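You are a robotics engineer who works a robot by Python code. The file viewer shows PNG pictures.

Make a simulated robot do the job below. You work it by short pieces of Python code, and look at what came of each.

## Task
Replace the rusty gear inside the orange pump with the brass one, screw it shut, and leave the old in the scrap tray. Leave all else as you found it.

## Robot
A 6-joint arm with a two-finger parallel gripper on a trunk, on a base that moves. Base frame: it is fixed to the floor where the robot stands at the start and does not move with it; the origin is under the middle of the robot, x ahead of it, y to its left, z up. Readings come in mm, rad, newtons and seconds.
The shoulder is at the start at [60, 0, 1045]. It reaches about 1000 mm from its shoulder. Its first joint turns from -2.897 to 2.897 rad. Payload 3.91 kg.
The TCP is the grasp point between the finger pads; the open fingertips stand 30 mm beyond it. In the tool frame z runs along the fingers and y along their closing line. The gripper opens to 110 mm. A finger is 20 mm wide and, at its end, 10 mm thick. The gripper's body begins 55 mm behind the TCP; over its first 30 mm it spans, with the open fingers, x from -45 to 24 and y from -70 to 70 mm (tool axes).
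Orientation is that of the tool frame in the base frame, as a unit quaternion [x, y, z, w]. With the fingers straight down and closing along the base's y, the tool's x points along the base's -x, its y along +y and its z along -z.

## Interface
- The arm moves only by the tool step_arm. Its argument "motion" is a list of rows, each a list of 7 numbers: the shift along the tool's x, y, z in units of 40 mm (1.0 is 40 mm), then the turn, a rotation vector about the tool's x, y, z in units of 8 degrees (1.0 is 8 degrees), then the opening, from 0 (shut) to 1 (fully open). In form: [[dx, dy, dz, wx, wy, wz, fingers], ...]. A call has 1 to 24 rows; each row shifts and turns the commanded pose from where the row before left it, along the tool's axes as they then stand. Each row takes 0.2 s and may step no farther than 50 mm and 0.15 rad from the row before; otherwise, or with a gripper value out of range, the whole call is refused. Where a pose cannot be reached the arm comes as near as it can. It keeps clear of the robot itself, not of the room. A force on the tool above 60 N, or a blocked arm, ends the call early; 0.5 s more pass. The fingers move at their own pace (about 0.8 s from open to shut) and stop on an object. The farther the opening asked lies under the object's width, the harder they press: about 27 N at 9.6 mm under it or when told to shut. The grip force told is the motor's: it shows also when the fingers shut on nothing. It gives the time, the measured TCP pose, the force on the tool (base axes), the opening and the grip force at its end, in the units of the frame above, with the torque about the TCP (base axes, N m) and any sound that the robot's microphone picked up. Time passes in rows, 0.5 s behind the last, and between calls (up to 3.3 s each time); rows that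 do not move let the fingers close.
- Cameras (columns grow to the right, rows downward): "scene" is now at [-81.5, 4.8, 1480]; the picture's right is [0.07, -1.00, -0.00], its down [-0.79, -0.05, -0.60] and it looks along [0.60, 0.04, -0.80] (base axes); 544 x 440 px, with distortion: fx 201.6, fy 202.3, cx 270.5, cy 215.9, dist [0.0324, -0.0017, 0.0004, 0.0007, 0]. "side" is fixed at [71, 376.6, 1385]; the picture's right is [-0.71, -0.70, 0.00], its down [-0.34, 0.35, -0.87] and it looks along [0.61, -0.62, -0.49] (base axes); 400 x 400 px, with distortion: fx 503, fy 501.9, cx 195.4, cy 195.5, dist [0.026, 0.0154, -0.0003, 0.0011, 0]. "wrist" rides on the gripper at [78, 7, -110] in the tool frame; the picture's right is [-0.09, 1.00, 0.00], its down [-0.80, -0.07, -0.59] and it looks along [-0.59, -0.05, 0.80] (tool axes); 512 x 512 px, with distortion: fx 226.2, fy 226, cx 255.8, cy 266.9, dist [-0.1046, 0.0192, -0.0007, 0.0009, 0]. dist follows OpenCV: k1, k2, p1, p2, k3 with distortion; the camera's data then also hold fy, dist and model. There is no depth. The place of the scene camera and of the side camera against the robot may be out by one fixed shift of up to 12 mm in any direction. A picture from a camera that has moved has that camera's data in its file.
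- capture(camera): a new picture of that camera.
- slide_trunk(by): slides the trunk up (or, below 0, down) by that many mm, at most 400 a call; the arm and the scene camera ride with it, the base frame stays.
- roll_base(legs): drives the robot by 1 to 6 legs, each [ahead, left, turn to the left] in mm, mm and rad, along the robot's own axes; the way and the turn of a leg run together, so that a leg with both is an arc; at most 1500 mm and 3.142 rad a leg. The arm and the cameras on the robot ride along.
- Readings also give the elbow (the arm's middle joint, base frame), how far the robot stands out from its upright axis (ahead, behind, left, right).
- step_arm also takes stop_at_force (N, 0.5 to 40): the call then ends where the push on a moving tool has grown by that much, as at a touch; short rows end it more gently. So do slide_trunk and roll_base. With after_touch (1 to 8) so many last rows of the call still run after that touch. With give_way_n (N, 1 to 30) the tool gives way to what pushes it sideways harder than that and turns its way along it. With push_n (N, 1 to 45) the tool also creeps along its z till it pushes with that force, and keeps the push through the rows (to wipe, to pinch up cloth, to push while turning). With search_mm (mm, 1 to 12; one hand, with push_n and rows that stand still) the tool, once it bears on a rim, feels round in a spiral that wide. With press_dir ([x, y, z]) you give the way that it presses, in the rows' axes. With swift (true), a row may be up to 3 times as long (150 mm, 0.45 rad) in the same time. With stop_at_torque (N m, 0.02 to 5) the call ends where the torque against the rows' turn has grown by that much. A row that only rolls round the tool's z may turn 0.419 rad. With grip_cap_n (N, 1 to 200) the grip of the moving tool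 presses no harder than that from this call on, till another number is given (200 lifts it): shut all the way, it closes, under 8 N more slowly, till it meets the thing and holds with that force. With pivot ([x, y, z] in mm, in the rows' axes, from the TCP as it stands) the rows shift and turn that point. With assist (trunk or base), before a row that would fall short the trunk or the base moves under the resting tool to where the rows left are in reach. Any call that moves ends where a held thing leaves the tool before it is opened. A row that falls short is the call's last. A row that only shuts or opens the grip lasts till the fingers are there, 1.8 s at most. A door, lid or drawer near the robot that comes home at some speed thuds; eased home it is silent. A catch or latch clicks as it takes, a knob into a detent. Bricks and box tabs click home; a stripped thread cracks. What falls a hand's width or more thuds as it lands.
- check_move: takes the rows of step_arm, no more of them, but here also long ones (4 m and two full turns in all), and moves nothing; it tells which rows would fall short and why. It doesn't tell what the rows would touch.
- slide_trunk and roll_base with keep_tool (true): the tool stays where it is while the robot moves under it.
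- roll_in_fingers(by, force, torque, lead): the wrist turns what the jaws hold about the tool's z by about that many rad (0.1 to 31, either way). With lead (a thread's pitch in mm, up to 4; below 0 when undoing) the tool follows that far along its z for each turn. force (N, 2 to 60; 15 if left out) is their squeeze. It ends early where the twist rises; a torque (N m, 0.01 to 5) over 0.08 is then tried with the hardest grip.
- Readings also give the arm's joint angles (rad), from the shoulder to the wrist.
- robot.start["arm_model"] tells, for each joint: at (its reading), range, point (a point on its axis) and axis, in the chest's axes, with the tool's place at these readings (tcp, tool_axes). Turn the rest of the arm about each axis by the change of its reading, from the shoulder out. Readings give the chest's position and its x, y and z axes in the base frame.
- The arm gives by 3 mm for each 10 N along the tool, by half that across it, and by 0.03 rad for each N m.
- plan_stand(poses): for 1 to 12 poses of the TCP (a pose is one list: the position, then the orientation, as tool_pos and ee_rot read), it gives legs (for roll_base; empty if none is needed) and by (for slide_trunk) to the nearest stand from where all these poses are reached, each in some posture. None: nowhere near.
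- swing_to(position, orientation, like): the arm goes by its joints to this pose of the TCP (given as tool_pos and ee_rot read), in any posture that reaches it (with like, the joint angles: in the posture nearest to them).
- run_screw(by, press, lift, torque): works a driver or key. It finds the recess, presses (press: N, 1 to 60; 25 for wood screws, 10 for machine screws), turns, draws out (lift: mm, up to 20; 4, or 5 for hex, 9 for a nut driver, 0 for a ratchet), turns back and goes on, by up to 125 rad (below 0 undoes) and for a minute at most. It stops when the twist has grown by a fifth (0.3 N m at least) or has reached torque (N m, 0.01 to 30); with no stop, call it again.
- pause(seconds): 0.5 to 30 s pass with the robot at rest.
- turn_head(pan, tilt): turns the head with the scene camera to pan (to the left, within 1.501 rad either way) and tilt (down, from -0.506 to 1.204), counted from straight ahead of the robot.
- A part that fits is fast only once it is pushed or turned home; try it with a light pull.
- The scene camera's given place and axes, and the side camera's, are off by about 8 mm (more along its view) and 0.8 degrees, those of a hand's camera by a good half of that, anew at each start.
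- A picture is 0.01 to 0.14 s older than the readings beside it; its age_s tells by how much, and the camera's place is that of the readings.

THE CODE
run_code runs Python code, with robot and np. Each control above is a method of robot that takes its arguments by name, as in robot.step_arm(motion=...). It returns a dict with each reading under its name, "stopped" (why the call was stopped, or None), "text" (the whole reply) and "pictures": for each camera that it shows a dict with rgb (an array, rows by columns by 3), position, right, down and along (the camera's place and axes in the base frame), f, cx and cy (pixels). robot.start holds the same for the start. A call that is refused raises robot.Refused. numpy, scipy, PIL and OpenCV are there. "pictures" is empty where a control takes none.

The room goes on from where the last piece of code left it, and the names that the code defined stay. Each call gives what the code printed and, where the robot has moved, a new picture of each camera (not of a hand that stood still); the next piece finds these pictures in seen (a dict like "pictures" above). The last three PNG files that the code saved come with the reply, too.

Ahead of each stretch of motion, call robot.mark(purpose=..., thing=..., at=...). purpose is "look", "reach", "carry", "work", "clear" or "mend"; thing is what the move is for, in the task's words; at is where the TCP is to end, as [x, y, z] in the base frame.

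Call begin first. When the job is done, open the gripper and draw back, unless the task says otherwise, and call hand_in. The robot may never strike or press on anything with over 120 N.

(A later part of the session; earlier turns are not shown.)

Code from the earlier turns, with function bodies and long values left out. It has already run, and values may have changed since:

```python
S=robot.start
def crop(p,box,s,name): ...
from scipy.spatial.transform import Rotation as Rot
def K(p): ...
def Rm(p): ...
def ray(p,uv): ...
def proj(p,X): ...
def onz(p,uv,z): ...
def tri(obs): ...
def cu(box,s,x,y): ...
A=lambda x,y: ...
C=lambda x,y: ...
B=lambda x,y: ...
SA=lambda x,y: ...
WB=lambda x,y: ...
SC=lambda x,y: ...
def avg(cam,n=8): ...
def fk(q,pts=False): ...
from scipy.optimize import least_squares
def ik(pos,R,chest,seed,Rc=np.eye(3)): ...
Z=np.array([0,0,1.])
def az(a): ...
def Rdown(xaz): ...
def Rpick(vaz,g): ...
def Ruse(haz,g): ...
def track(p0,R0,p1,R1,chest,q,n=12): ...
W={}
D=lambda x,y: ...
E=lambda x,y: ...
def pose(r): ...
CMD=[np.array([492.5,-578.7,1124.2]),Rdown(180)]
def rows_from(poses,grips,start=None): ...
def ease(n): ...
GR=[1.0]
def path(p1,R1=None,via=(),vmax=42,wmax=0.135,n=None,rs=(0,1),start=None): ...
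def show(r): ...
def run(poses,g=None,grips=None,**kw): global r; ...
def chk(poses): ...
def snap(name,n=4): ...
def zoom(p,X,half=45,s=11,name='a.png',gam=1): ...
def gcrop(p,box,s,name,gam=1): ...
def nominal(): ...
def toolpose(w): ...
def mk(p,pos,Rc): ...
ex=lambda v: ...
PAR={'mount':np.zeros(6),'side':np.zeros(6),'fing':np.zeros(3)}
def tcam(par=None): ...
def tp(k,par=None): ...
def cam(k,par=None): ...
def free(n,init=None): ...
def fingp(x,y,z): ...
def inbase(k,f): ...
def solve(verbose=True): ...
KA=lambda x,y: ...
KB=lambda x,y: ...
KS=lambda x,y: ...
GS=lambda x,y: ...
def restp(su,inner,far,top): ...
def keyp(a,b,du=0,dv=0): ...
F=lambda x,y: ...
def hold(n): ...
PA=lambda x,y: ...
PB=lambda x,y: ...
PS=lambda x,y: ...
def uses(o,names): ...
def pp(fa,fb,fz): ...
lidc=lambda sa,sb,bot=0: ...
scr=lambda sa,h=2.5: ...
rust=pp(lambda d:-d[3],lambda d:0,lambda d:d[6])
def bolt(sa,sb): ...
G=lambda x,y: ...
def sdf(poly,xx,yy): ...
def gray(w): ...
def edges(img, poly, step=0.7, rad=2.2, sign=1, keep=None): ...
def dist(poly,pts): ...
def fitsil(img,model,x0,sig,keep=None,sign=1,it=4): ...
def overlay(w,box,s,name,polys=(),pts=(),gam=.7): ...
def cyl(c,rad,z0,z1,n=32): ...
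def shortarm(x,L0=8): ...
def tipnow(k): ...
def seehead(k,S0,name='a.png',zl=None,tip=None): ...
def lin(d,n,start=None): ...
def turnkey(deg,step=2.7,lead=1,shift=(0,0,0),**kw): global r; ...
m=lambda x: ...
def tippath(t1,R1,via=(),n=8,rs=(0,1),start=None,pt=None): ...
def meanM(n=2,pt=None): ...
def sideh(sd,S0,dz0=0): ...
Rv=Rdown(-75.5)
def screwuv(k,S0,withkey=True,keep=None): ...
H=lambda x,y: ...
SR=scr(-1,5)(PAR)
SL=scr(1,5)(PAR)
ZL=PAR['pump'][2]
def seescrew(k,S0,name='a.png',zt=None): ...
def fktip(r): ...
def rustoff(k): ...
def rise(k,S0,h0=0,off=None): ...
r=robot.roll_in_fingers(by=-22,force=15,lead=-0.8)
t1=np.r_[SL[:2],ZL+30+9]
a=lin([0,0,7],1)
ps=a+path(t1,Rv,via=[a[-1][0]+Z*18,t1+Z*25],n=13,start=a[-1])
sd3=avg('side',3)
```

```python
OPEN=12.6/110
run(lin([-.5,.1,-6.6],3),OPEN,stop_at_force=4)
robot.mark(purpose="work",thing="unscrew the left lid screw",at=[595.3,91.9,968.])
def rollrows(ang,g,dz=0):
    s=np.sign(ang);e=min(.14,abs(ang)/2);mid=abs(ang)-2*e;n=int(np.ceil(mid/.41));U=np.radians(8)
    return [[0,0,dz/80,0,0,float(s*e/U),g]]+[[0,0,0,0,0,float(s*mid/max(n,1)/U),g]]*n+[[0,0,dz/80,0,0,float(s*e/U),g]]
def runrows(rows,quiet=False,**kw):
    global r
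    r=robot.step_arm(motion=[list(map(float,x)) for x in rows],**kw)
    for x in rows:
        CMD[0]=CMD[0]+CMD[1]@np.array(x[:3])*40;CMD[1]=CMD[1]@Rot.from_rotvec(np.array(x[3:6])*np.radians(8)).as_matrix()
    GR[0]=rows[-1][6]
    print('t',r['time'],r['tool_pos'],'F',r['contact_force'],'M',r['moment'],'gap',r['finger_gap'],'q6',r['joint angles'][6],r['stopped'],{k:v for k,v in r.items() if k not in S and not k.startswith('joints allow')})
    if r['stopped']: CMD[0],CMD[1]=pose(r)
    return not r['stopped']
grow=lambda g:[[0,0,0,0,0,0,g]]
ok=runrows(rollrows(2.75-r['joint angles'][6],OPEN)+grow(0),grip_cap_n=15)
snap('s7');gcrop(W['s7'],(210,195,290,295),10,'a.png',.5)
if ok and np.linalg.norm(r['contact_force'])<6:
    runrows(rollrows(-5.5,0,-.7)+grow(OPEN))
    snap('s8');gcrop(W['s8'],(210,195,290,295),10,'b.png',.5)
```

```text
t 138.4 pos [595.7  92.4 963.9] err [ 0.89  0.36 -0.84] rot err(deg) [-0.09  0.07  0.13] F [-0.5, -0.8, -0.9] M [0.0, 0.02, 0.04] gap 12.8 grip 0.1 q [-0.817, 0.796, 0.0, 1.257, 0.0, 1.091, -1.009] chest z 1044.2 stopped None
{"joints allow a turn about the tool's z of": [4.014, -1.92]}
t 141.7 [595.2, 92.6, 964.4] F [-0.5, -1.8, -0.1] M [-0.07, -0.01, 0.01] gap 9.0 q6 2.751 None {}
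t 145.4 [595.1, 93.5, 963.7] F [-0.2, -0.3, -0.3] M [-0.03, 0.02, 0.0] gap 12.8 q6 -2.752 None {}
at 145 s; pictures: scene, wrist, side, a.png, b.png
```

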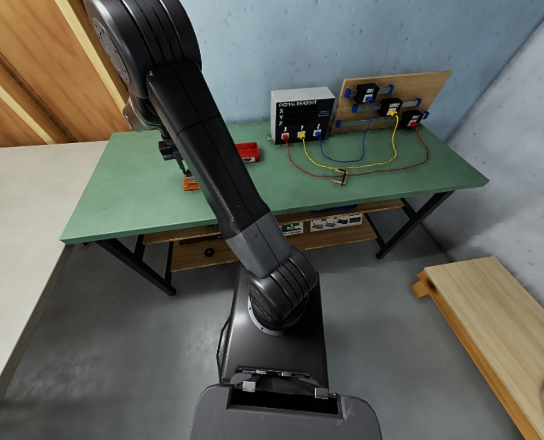

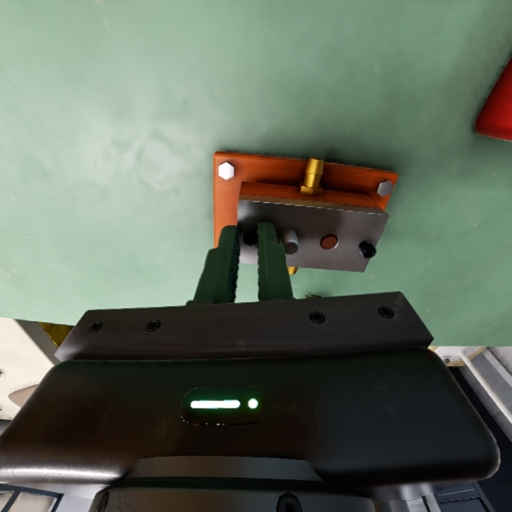

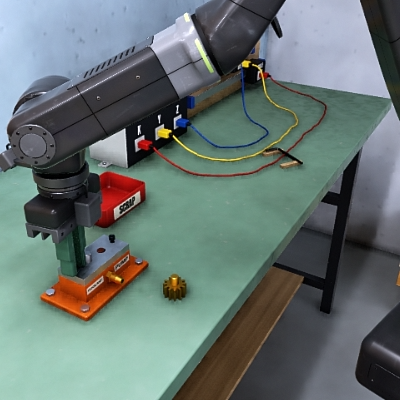

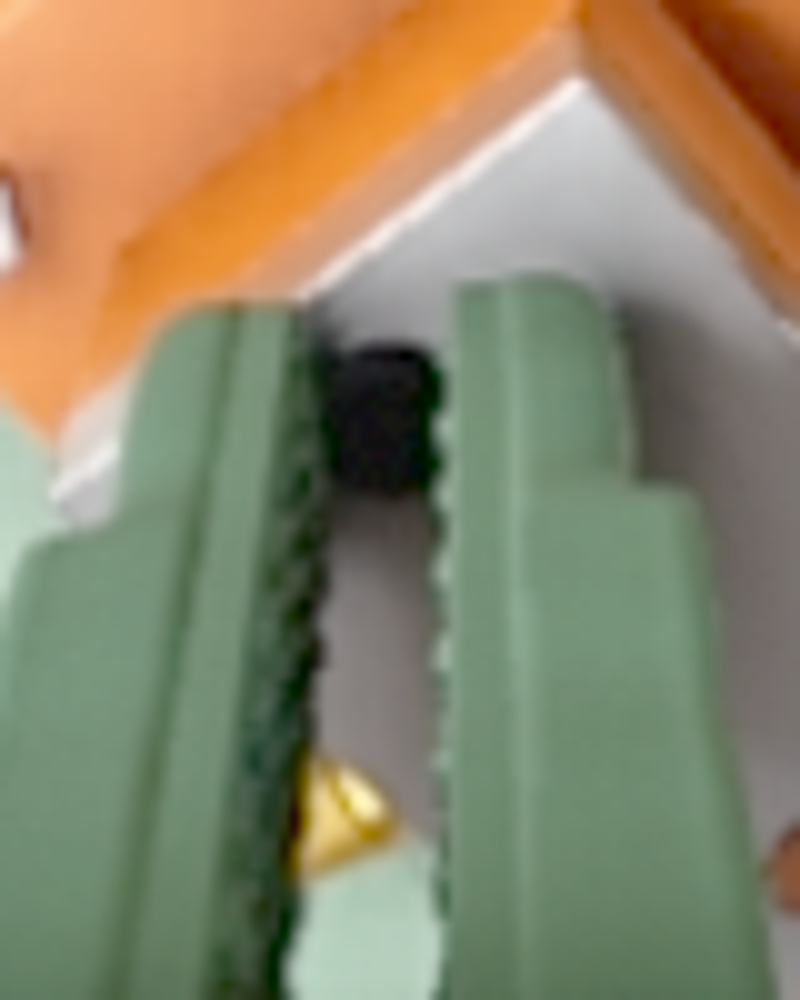

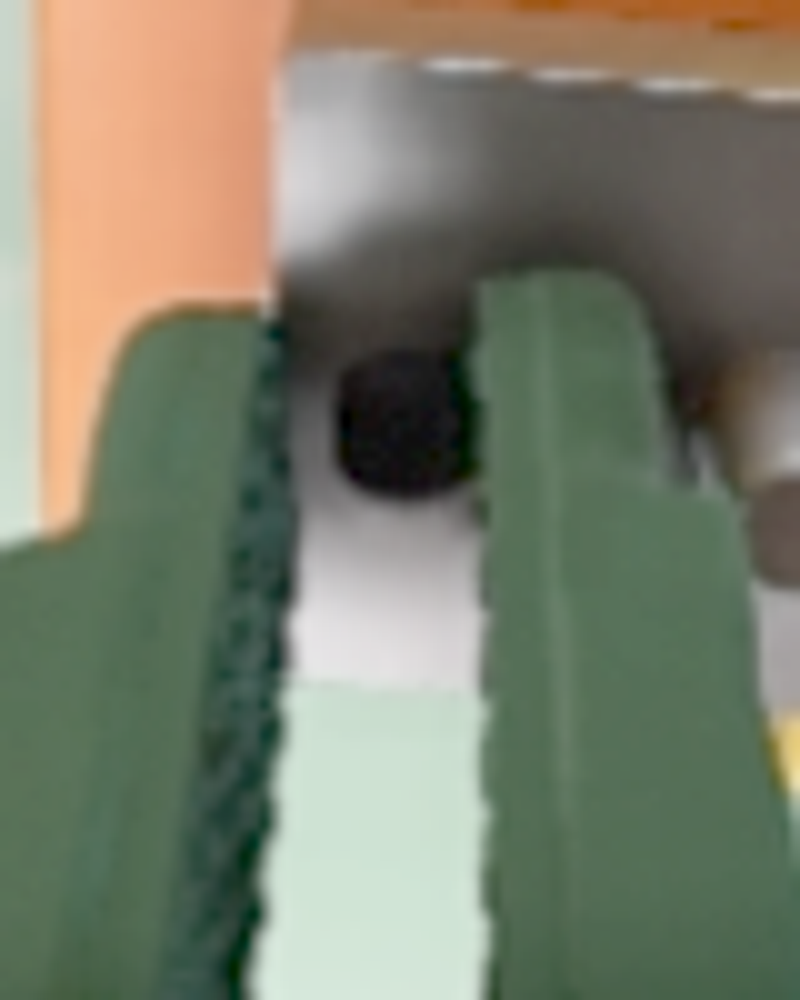

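```python
def shifted(rows,d):
    rows=[list(x) for x in rows];rows[0][:3]=list(np.array(rows[0][:3])+CMD[1].T@np.array(d)/40);return rows
ok=True
for i in range(5):
    ok=runrows(shifted(rollrows(5.5,OPEN),[0,-.5*(i==0),0])+grow(0))
    if not ok or np.linalg.norm(r['contact_force'])>7 or r['finger_gap']<8: ok=False;break
    ok=runrows(rollrows(-5.5,0,-.7)+grow(OPEN)) if i<4 else runrows(rollrows(-3.76,0,-.5))
    if not ok: break
if ok:
    runrows([[0,0,-1/40,0,0,0,0]]*3,stop_at_force=6)
snap('s9');gcrop(W['s9'],(210,195,290,295),10,'a.png',.5)
sd3=avg('side',3);gcrop(sd3,(55,215,145,285),11,'b.png',.7)
```

```text
t 149.5 [594.9, 91.9, 964.7] F [0.4, 0.2, -0.2] M [0.01, 0.02, 0.0] gap 8.9 q6 2.752 None {}
t 153.2 [594.6, 92.0, 964.4] F [0.1, -0.5, -0.5] M [-0.02, 0.01, -0.04] gap 12.9 q6 -2.751 None {}
t 157.3 [594.8, 91.7, 965.0] F [0.7, -2.3, -0.2] M [-0.06, -0.02, 0.01] gap 8.4 q6 2.754 None {}
t 161.0 [594.6, 91.9, 965.2] F [0.4, -0.6, 0.1] M [0.0, -0.01, -0.04] gap 13.0 q6 -2.749 None {}
t 165.1 [596.2, 91.6, 966.4] F [0.3, -0.3, 0.7] M [0.01, 0.02, 0.01] gap 8.9 q6 2.751 None {}
t 168.9 [595.1, 92.8, 966.0] F [0.7, -0.5, 0.4] M [0.02, -0.01, 0.0] gap 12.9 q6 -2.747 None {}
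t 173.0 [594.3, 92.3, 966.1] F [1.2, -2.6, -0.1] M [-0.08, 0.0, 0.0] gap 9.2 q6 2.751 None {}
t 176.5 [595.6, 90.7, 967.9] F [0.5, 0.3, 0.3] M [-0.02, 0.02, -0.01] gap 12.9 q6 -2.752 None {}
t 180.8 [596.0, 91.1, 967.9] F [0.6, -0.2, 0.4] M [0.0, -0.02, -0.02] gap 9.2 q6 2.751 None {}
t 183.7 [595.5, 90.8, 968.3] F [0.7, 0.3, 0.3] M [0.01, -0.03, 0.0] gap 9.1 q6 -1.005 None {}
t 184.6 [595.2, 91.5, 971.3] F [-0.8, -0.1, -0.4] M [0.01, 0.02, 0.02] gap 9.1 q6 -1.004 None {}
at 185 s; pictures: scene, wrist, side, a.png, b.png
```

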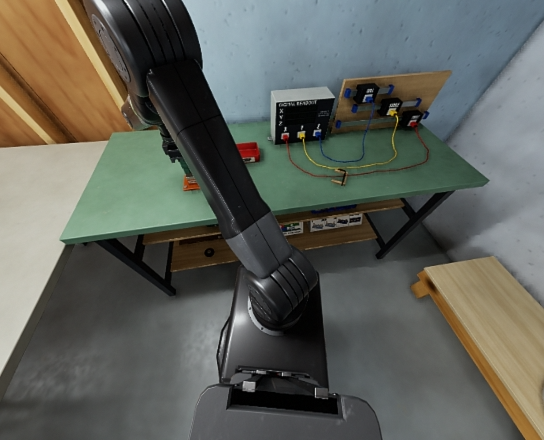

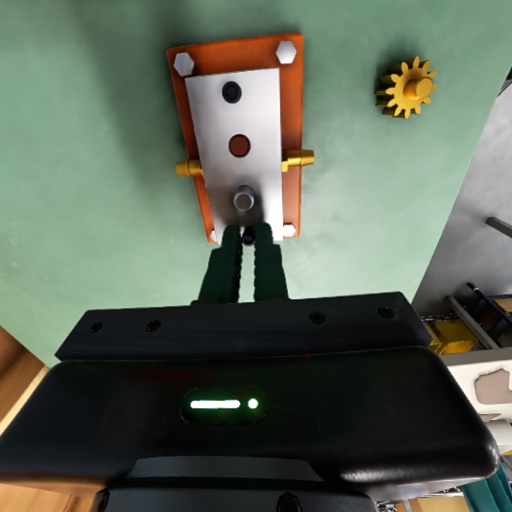

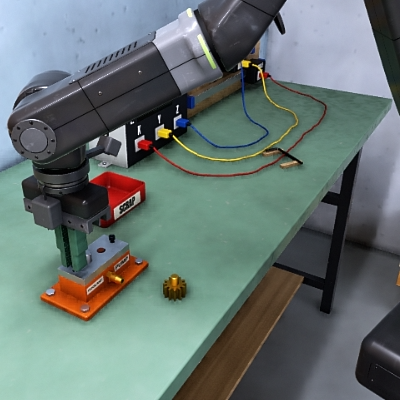

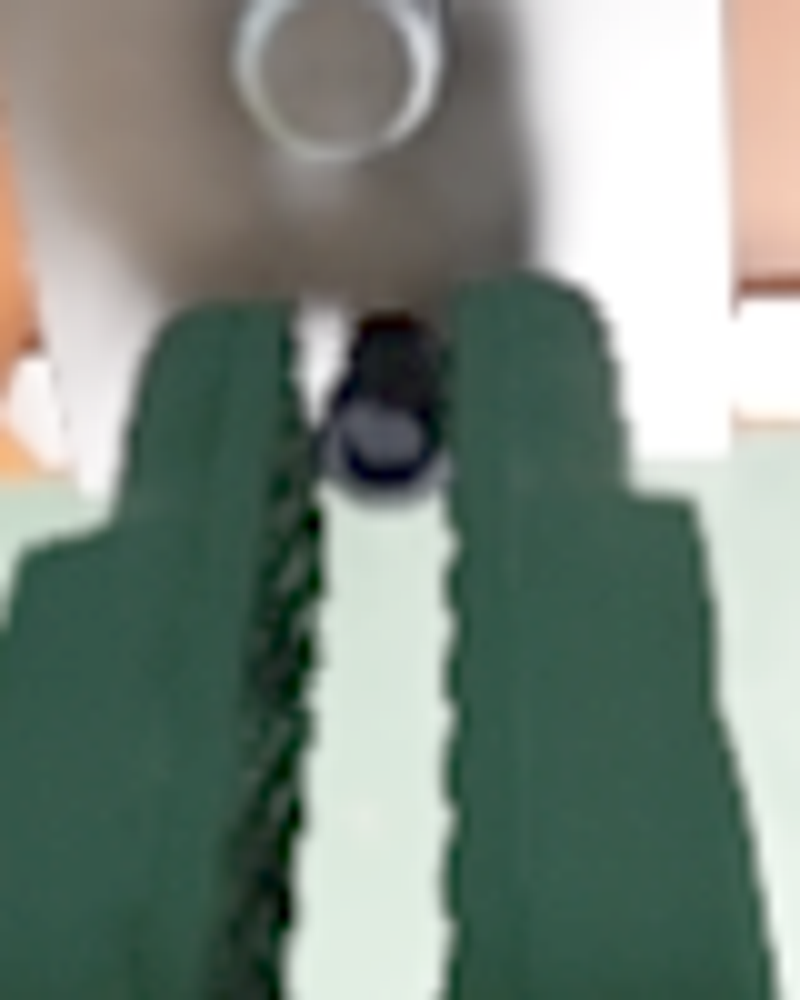

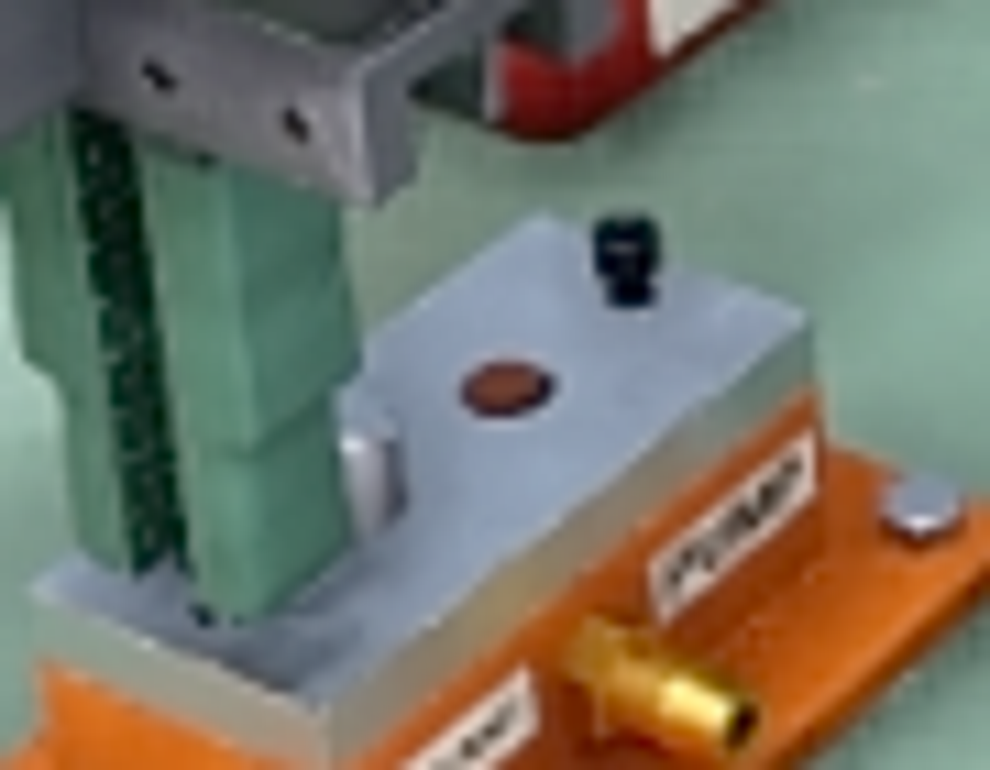

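```python
robot.mark(purpose="clear",thing="leave the left screw loose in its lid hole",at=[595.3,91.9,968.5])
a=lin([0,0,-2.6],2)
run(a+[a[-1]],grips=[0,0,64/110])
PC=np.array([605.75,51.1,ZL]);robot.mark(purpose="reach",thing="pump lid",at=[605.8,51.1,952.3])
t1=PC+Z*20+np.array([-.5,-.3,0])
run(path(t1,Rv,via=[np.r_[t1[:2],CMD[0][2]]],n=5),64/110)
snap('l1');print(tp('l1')[0])
gcrop(W['l1'],(170,120,330,310),5,'a.png',.7)
sd3=avg('side',3);gcrop(sd3,(55,215,145,305),11,'b.png',.7)
```

```text
t 186.1 pos [595.5  93.  968. ] err [ 0.69  1.46 -1.14] rot err(deg) [-0.23 -0.11 -0.02] F [0.6, -0.3, -0.4] M [-0.02, 0.03, 0.0] gap 63.7 grip 0.0 q [-0.819, 0.789, 0.0, 1.255, -0.003, 1.098, -1.004] chest z 1044.2 stopped None
{"joints allow a turn about the tool's z of": [4.014, -1.92]}
t 187.4 pos [606.   52.1 951.1] err [ 0.75  1.3  -1.24] rot err(deg) [-0.32 -0.04  0.04] F [0.5, 0.4, -0.5] M [0.01, 0.03, -0.03] gap 63.7 grip 0.1 q [-0.752, 0.782, 0.0, 1.328, -0.003, 1.033, -1.068] chest z 1044.2 stopped None
{"joints allow a turn about the tool's z of": [4.014, -1.92]}
[606.39  51.22 951.3 ]
at 187 s; pictures: scene, wrist, side, a.png, b.png
```

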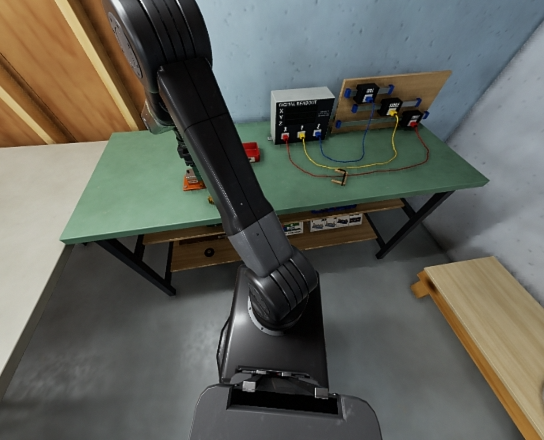

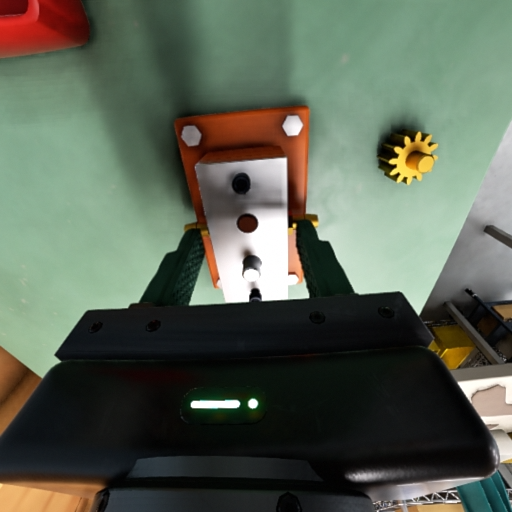

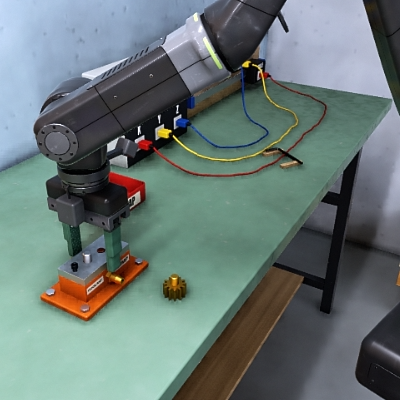

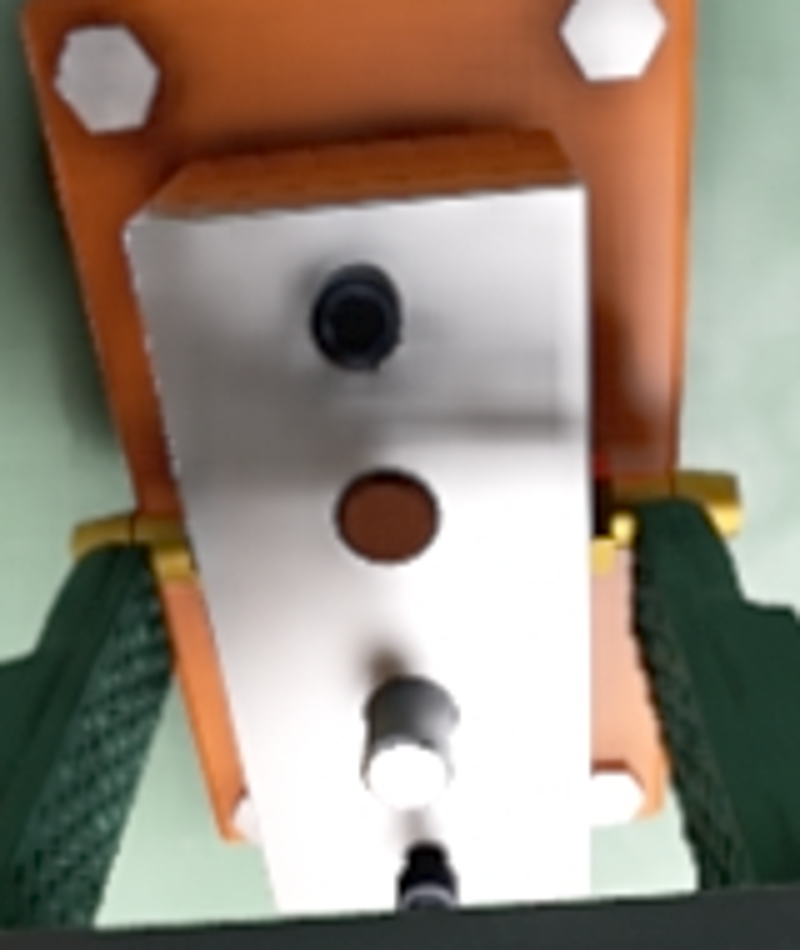

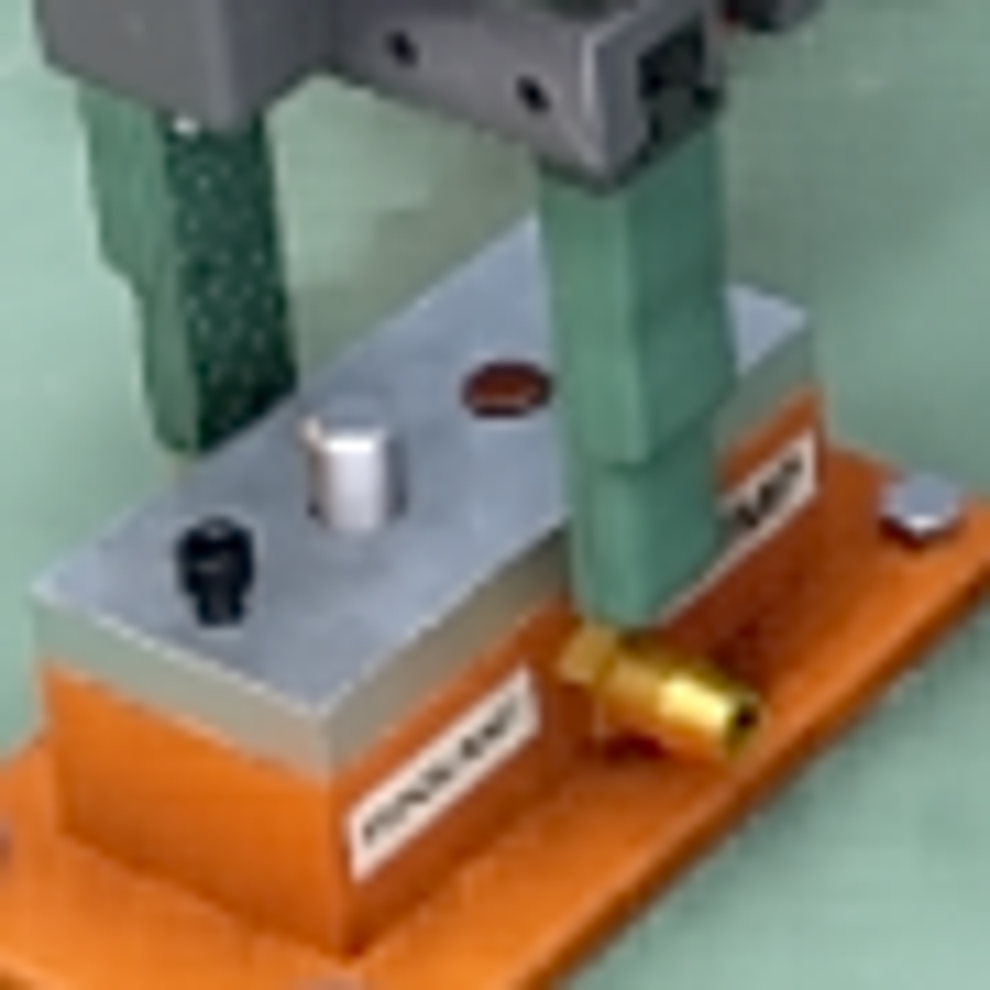

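```python
print(rustoff('l1'))
a=lin([-.5,0,1.5],1)
run(a+[a[-1]],grips=[60/110,0],grip_cap_n=200)
snap('l2');LIDPOSE=tp('l2');print(LIDPOSE[0])
robot.mark(purpose="carry",thing="pump lid to the bench",at=[610.,-110.,913.])
run(lin([0,0,38],10),0,stop_at_force=12)
snap('l3')
gcrop(W['l2'],(170,120,330,310),5,'a.png',.7);gcrop(W['l3'],(170,120,330,310),5,'b.png',.7)
sd3=avg('side',3);gcrop(sd3,(45,195,155,305),9,'c.png',.7)
```

```text
(array([-0.18, -0.43]), np.float64(6.552672094543089), np.float64(0.07328047111345516))
t 188.9 pos [605.7  50.9 952.6] err [ 0.95  0.1  -1.24] rot err(deg) [-0.    0.    0.04] F [0.2, 0.2, 0.2] M [0.08, -0.01, -0.02] gap 49.8 grip 27.5 q [-0.75, 0.78, 0.0, 1.326, 0.003, 1.033, -1.075] chest z 1044.2 stopped None
{"joints allow a turn about the tool's z of": [4.014, -1.92]}
[606.37  51.06 952.31]
t 190.4 pos [606.   50.9 963.1] err [  1.25   0.1  -28.74] rot err(deg) [0.07 0.09 0.04] F [-0.7, -1.0, 2.3] M [-0.04, -0.01, -0.03] gap 49.8 grip 26.8 q [-0.75, 0.766, 0.0, 1.319, 0.005, 1.058, -1.077] chest z 1044.3 stopped stopped in row 5: the force on the tool changed by as much as was asked; the commanded pose now lies on the row's line, as far along as the tool got
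{"joints allow a turn about the tool's z of": [4.014, -1.92], 'stopped in row 5': "the force on the tool changed by as much as was asked; the commanded pose now lies on the row's line, as far along as the tool got"}
at 190 s; pictures: scene, wrist, side, a.png, b.png, c.png
```

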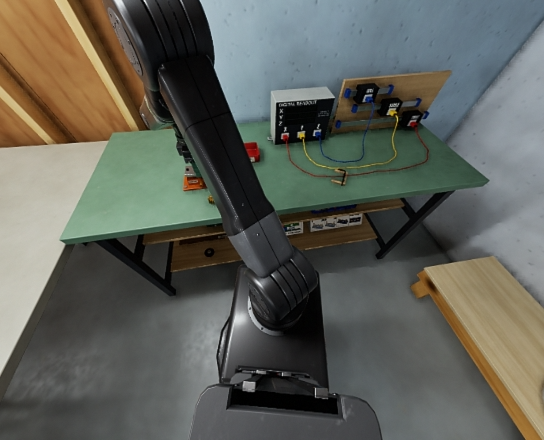

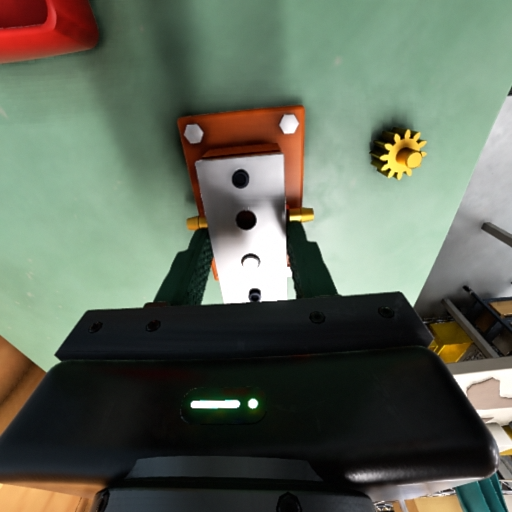

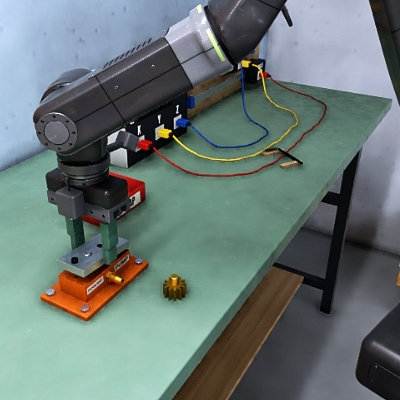

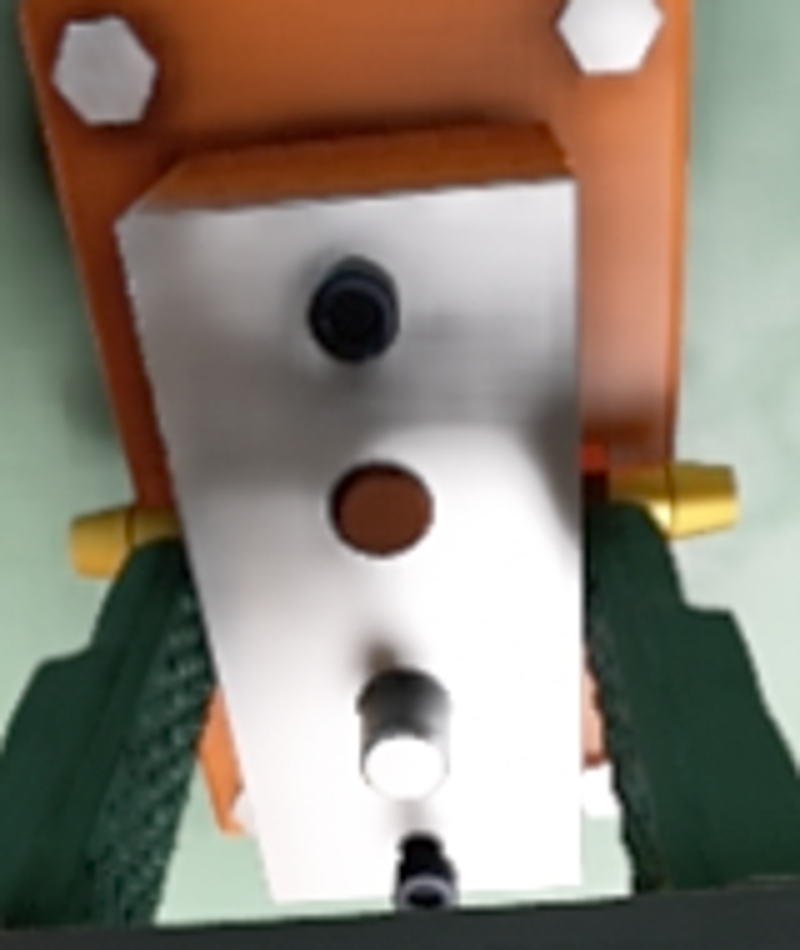

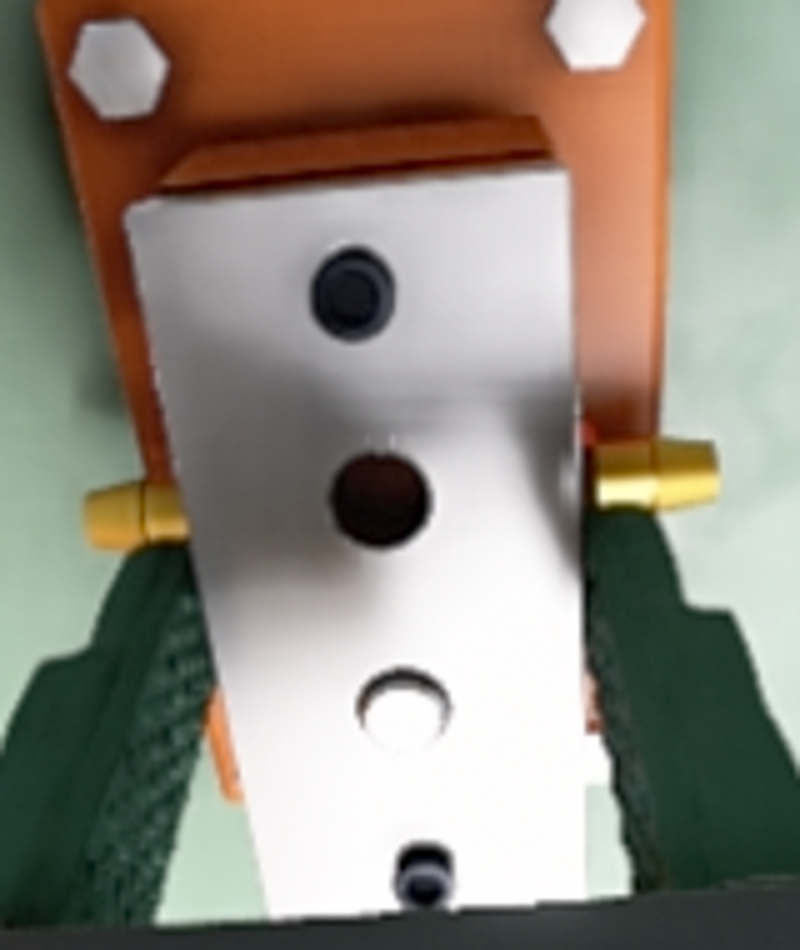

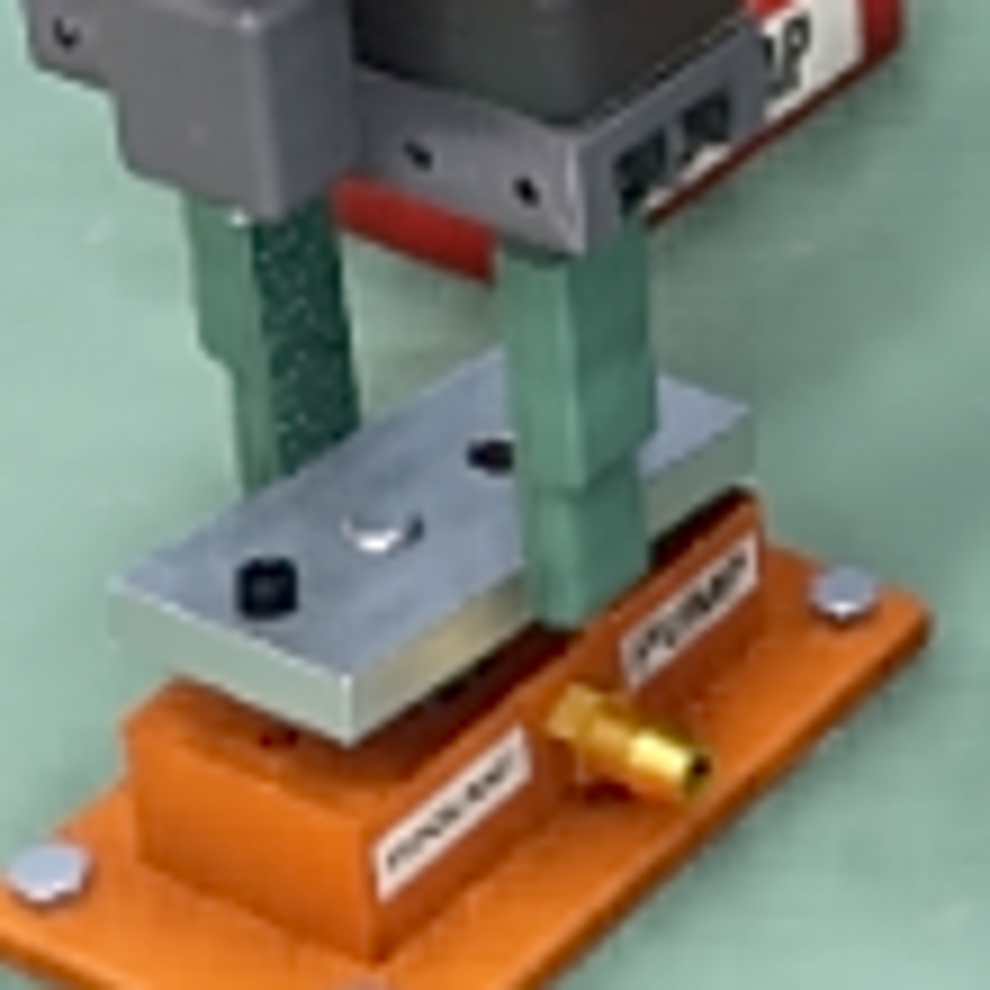

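```python
gcrop(W['l3'],(190,140,295,240),10,'a.png',.55)
gcrop(sd3,(85,228,140,283),18,'b.png',.55)
gcrop(sd3,(52,245,107,300),18,'c.png',.55)
J=lambda x,y:cu((170,120),5,x,y);SS=lambda x,y:cu((45,195),9,x,y)
def lidfit(obs,x0):
    def f(x):
        R=ex(Z*x[3])@ex([x[4],x[5],0]);return np.concatenate([(proj(c,x[:3]+R@np.array(X))[0]-uv)/s for c,X,uv,s in obs])
    s=least_squares(f,x0);print(s.x,np.round(s.fun,1));return s.x
# lid axes: x from right to left end, y to the front
c=cam('l2')
lidfit([(c,[-51.9,-24.8,0],J(116,219),1),(c,[-51.9,24.8,0],J(577,180),1),(c,[51.9,-24.8,0],J(272,903),1),(c,[51.9,24.8,0],J(581,884),1),(c,[-15,0,0],J(382,510),1)],[606,51,932,104.4,0,0])
c=cam('l3');cs=cam('side')
def sidecorr(X,old,new): return np.array(new)+proj(cs,PC+ex(Z*104.33)@np.array(X))[0]-old
lidfit([(c,[-51.9,-24.8,0],J(123,203),1),(c,[-51.9,24.8,0],J(570,166),1),(c,[-15,0,0],J(381,499),1),(c,[15,0,0],J(404,711),1),
(cs,[51.9,24.8,0],sidecorr([51.9,24.8,0],PS(400,399),SS(348,678)),1),(cs,[-51.9,24.8,0],sidecorr([-51.9,24.8,0],PS(753,113),SS(753,405)),1),(cs,[51.9,-24.8,0],sidecorr([51.9,-24.8,0],PS(181,315),SS(106,584)),1)],[606,51,943,104.4,0,0]);print(tp('l3')[0])
```

```text
[606.48  50.27 932.26 104.16   0.05   0.27] [ 0.2  0.4  0.2 -0.4 -0.1 -0.1 -0.   0.1 -0.3  0.1]
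[606.11  49.12 943.13 103.85   0.46  -5.1 ] [ 0.2  0.6  0.3  0.1 -0.7  0.5 -0.9 -0.5  1.1 -0.2  1.2  0.3  0.6 -0. ]
[605.48  50.49 963.02]
at 190 s; pictures: a.png, b.png, c.png
```

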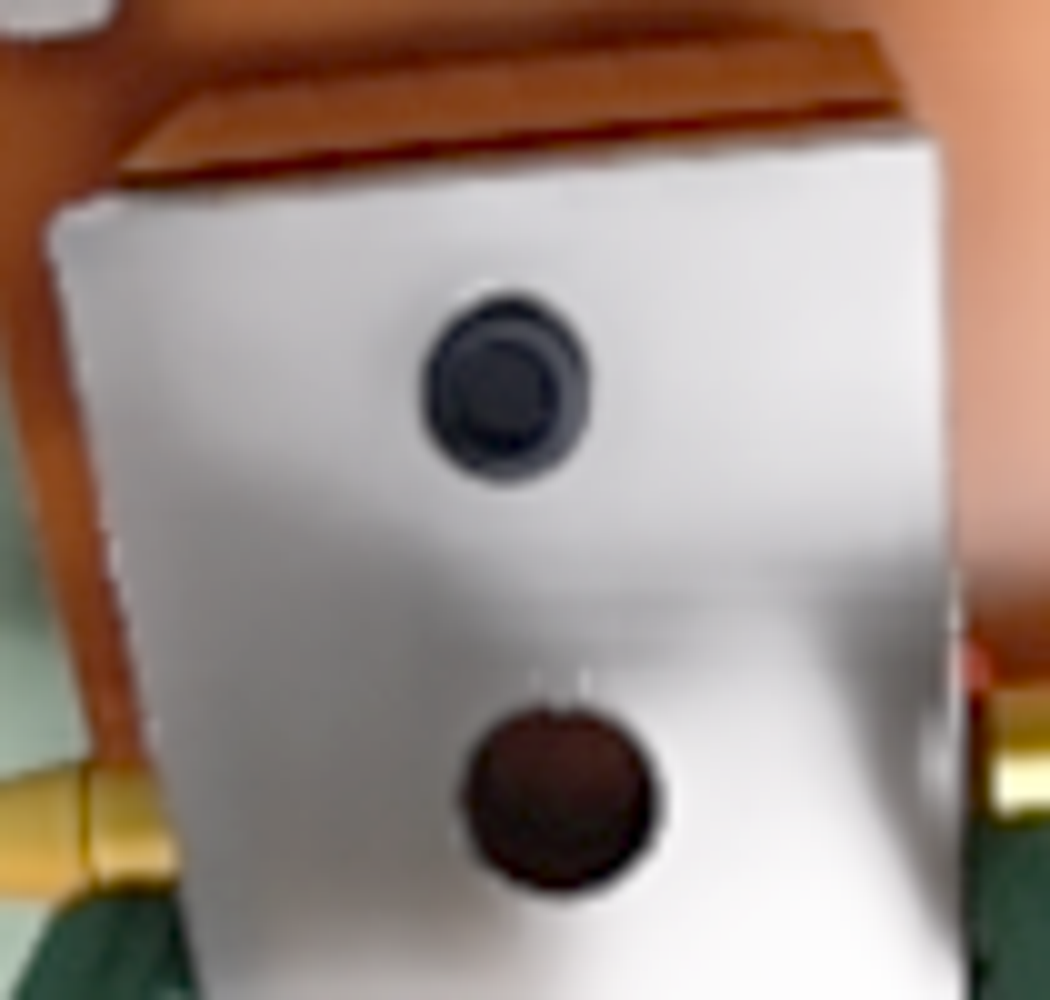

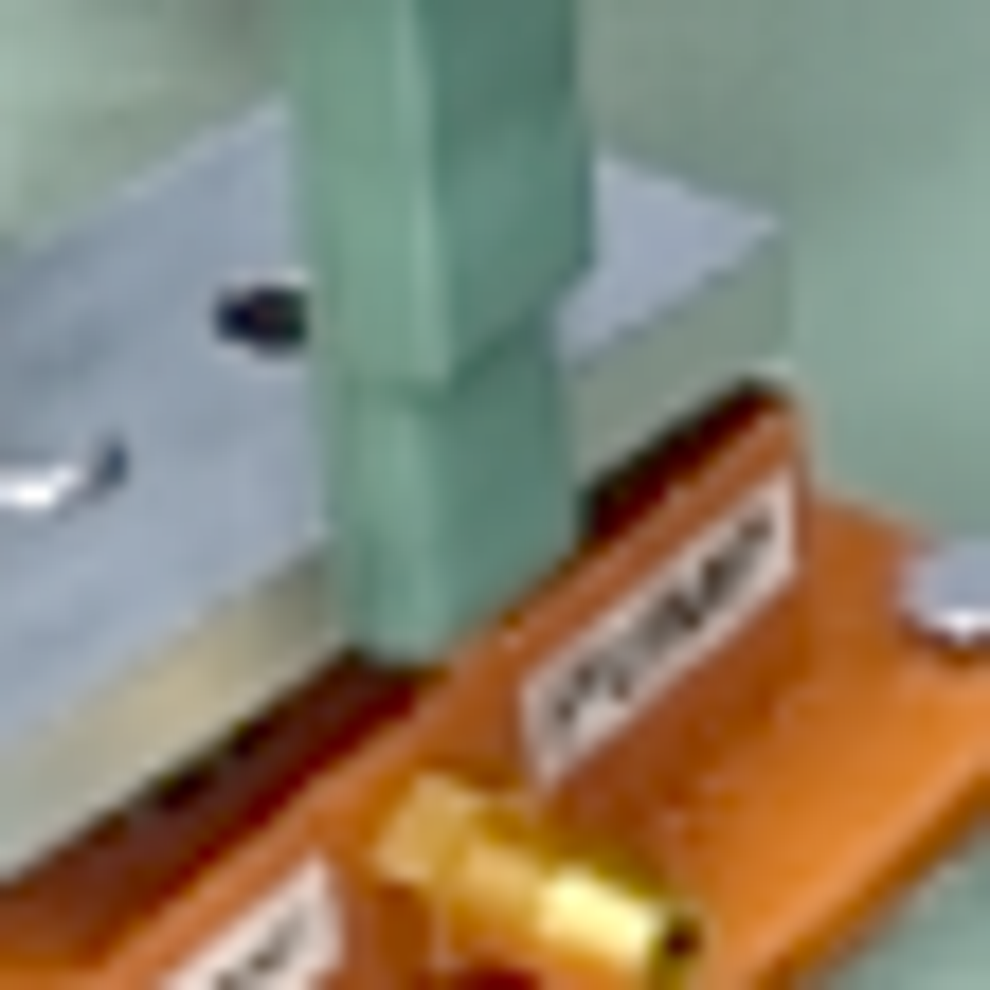

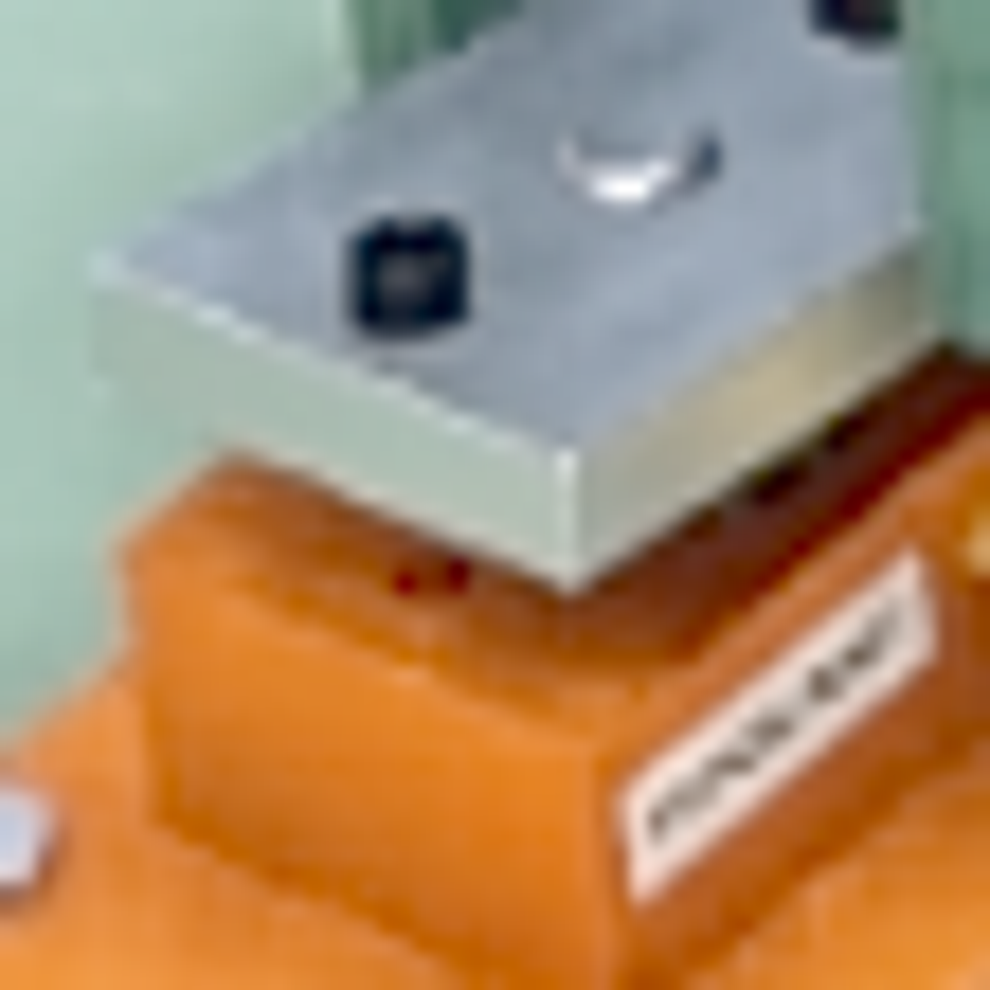

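```python
for S0,y0,y1 in [(SR,PS(617,55)[1],cu((55,215),11,626,215)[1]),(SL,PS(319,281)[1],cu((55,215),11,216,520)[1])]:
    k=(proj(cs,S0+Z)-proj(cs,S0))[0];print('px/mm',k,'rise',(y1-y0)/k[1])
for X,a,b in [([51.9,24.8,0],PS(400,399),cu((52,245),18,568,452)),([-51.9,24.8,0],PS(753,113),cu((85,228),18,783,218))]:
    X=PC+ex(Z*104.33)@np.array(X);k=(proj(cs,X+Z)-proj(cs,X))[0];k2=(proj(cs,X+az(104.33))-proj(cs,X))[0];print(np.linalg.solve(np.c_[k,k2],np.array(b)-a))
for k in ['s6','s9','l1','l2','l3']:
    c=cam(k);g=gray(W[k])
    m=lambda x:proj(c,cyl(x[:2],4.6,SR[2]-5+x[2],SR[2]+x[2]))
    xs,e,sd=fitsil(g,m,[*SR[:2],5],[3,3,10]);print(k,xs,sd)
gcrop(W['s6'],(210,65,260,115),16,'a.png',.5)
```

```text
px/mm [-0.04 -0.53] rise 4.395611497518911
px/mm [-0.07 -0.56] rise 5.09875364787995
[17.66  0.55]
[8.19 0.97]
s6 [614.84  10.72  10.84] 0.11768723822325185
s9 [615.51   9.85  12.16] 0.061630254314875295
l1 [615.97   8.56  10.71] 0.28490768154846374
l2 [616.36   8.34   9.55] 0.28705739603018054
l3 [615.93   9.13   9.31] 0.12239648218596698
at 190 s; pictures: a.png
```

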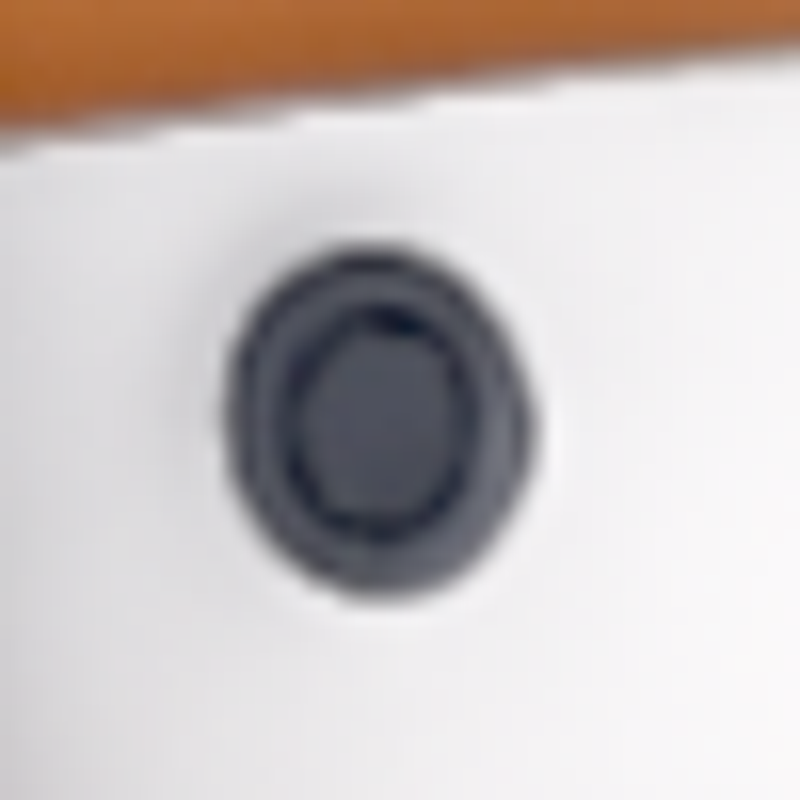

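```python
def about(pv,rv,n,extra=(0,0,0),start=None):
    p,R=start or CMD;out=[]
    for i in range(n):
        Q=ex(np.array(rv)*(i+1)/n);out.append((pv+Q@(p-pv)+np.array(extra)*(i+1)/n,Q@R))
    return out
CMD[0],CMD[1]=tp('l3')[0].copy(),Rv.copy()
robot.mark(purpose="mend",thing="level the pump lid on its shaft",at=[606.,52.,965.])
pv=np.array([605.6,50.3,938.5])+15*az(104.33)
run(about(pv,az(194.33)*5.1,4),0,stop_at_force=10)
if not r['stopped'] and np.linalg.norm(r['moment'])<.25:
    robot.mark(purpose="carry",thing="pump lid to the bench",at=[610.,-110.,913.])
    run(lin([0,0,26],8),0,stop_at_force=8)
snap('l4');gcrop(W['l4'],(170,120,330,310),5,'b.png',.7)
sd3=avg('side',3);gcrop(sd3,(45,195,155,305),9,'c.png',.7)
```

```text
t 191.7 pos [605.4  53.5 961.4] err [ 0.47  0.84 -2.83] rot err(deg) [ 0.15 -0.25 -0.02] F [0.0, 1.6, -1.5] M [0.04, -0.01, 0.0] gap 49.8 grip 26.7 q [-0.784, 0.78, 0.0, 1.314, -0.087, 1.089, -0.997] chest z 1044.1 stopped None
{"joints allow a turn about the tool's z of": [4.014, -1.92]}
t 193.7 pos [605.   51.8 987.9] err [ 0.07 -0.86 -2.33] rot err(deg) [ 0.15 -0.25 -0.02] F [0.3, 0.3, -0.8] M [0.0, 0.01, 0.02] gap 49.8 grip 26.9 q [-0.785, 0.744, 0.0, 1.293, -0.086, 1.147, -1.0] chest z 1044.2 stopped None
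{"joints allow a turn about the tool's z of": [4.014, -1.92]}
at 194 s; pictures: scene, wrist, side, b.png, c.png
```

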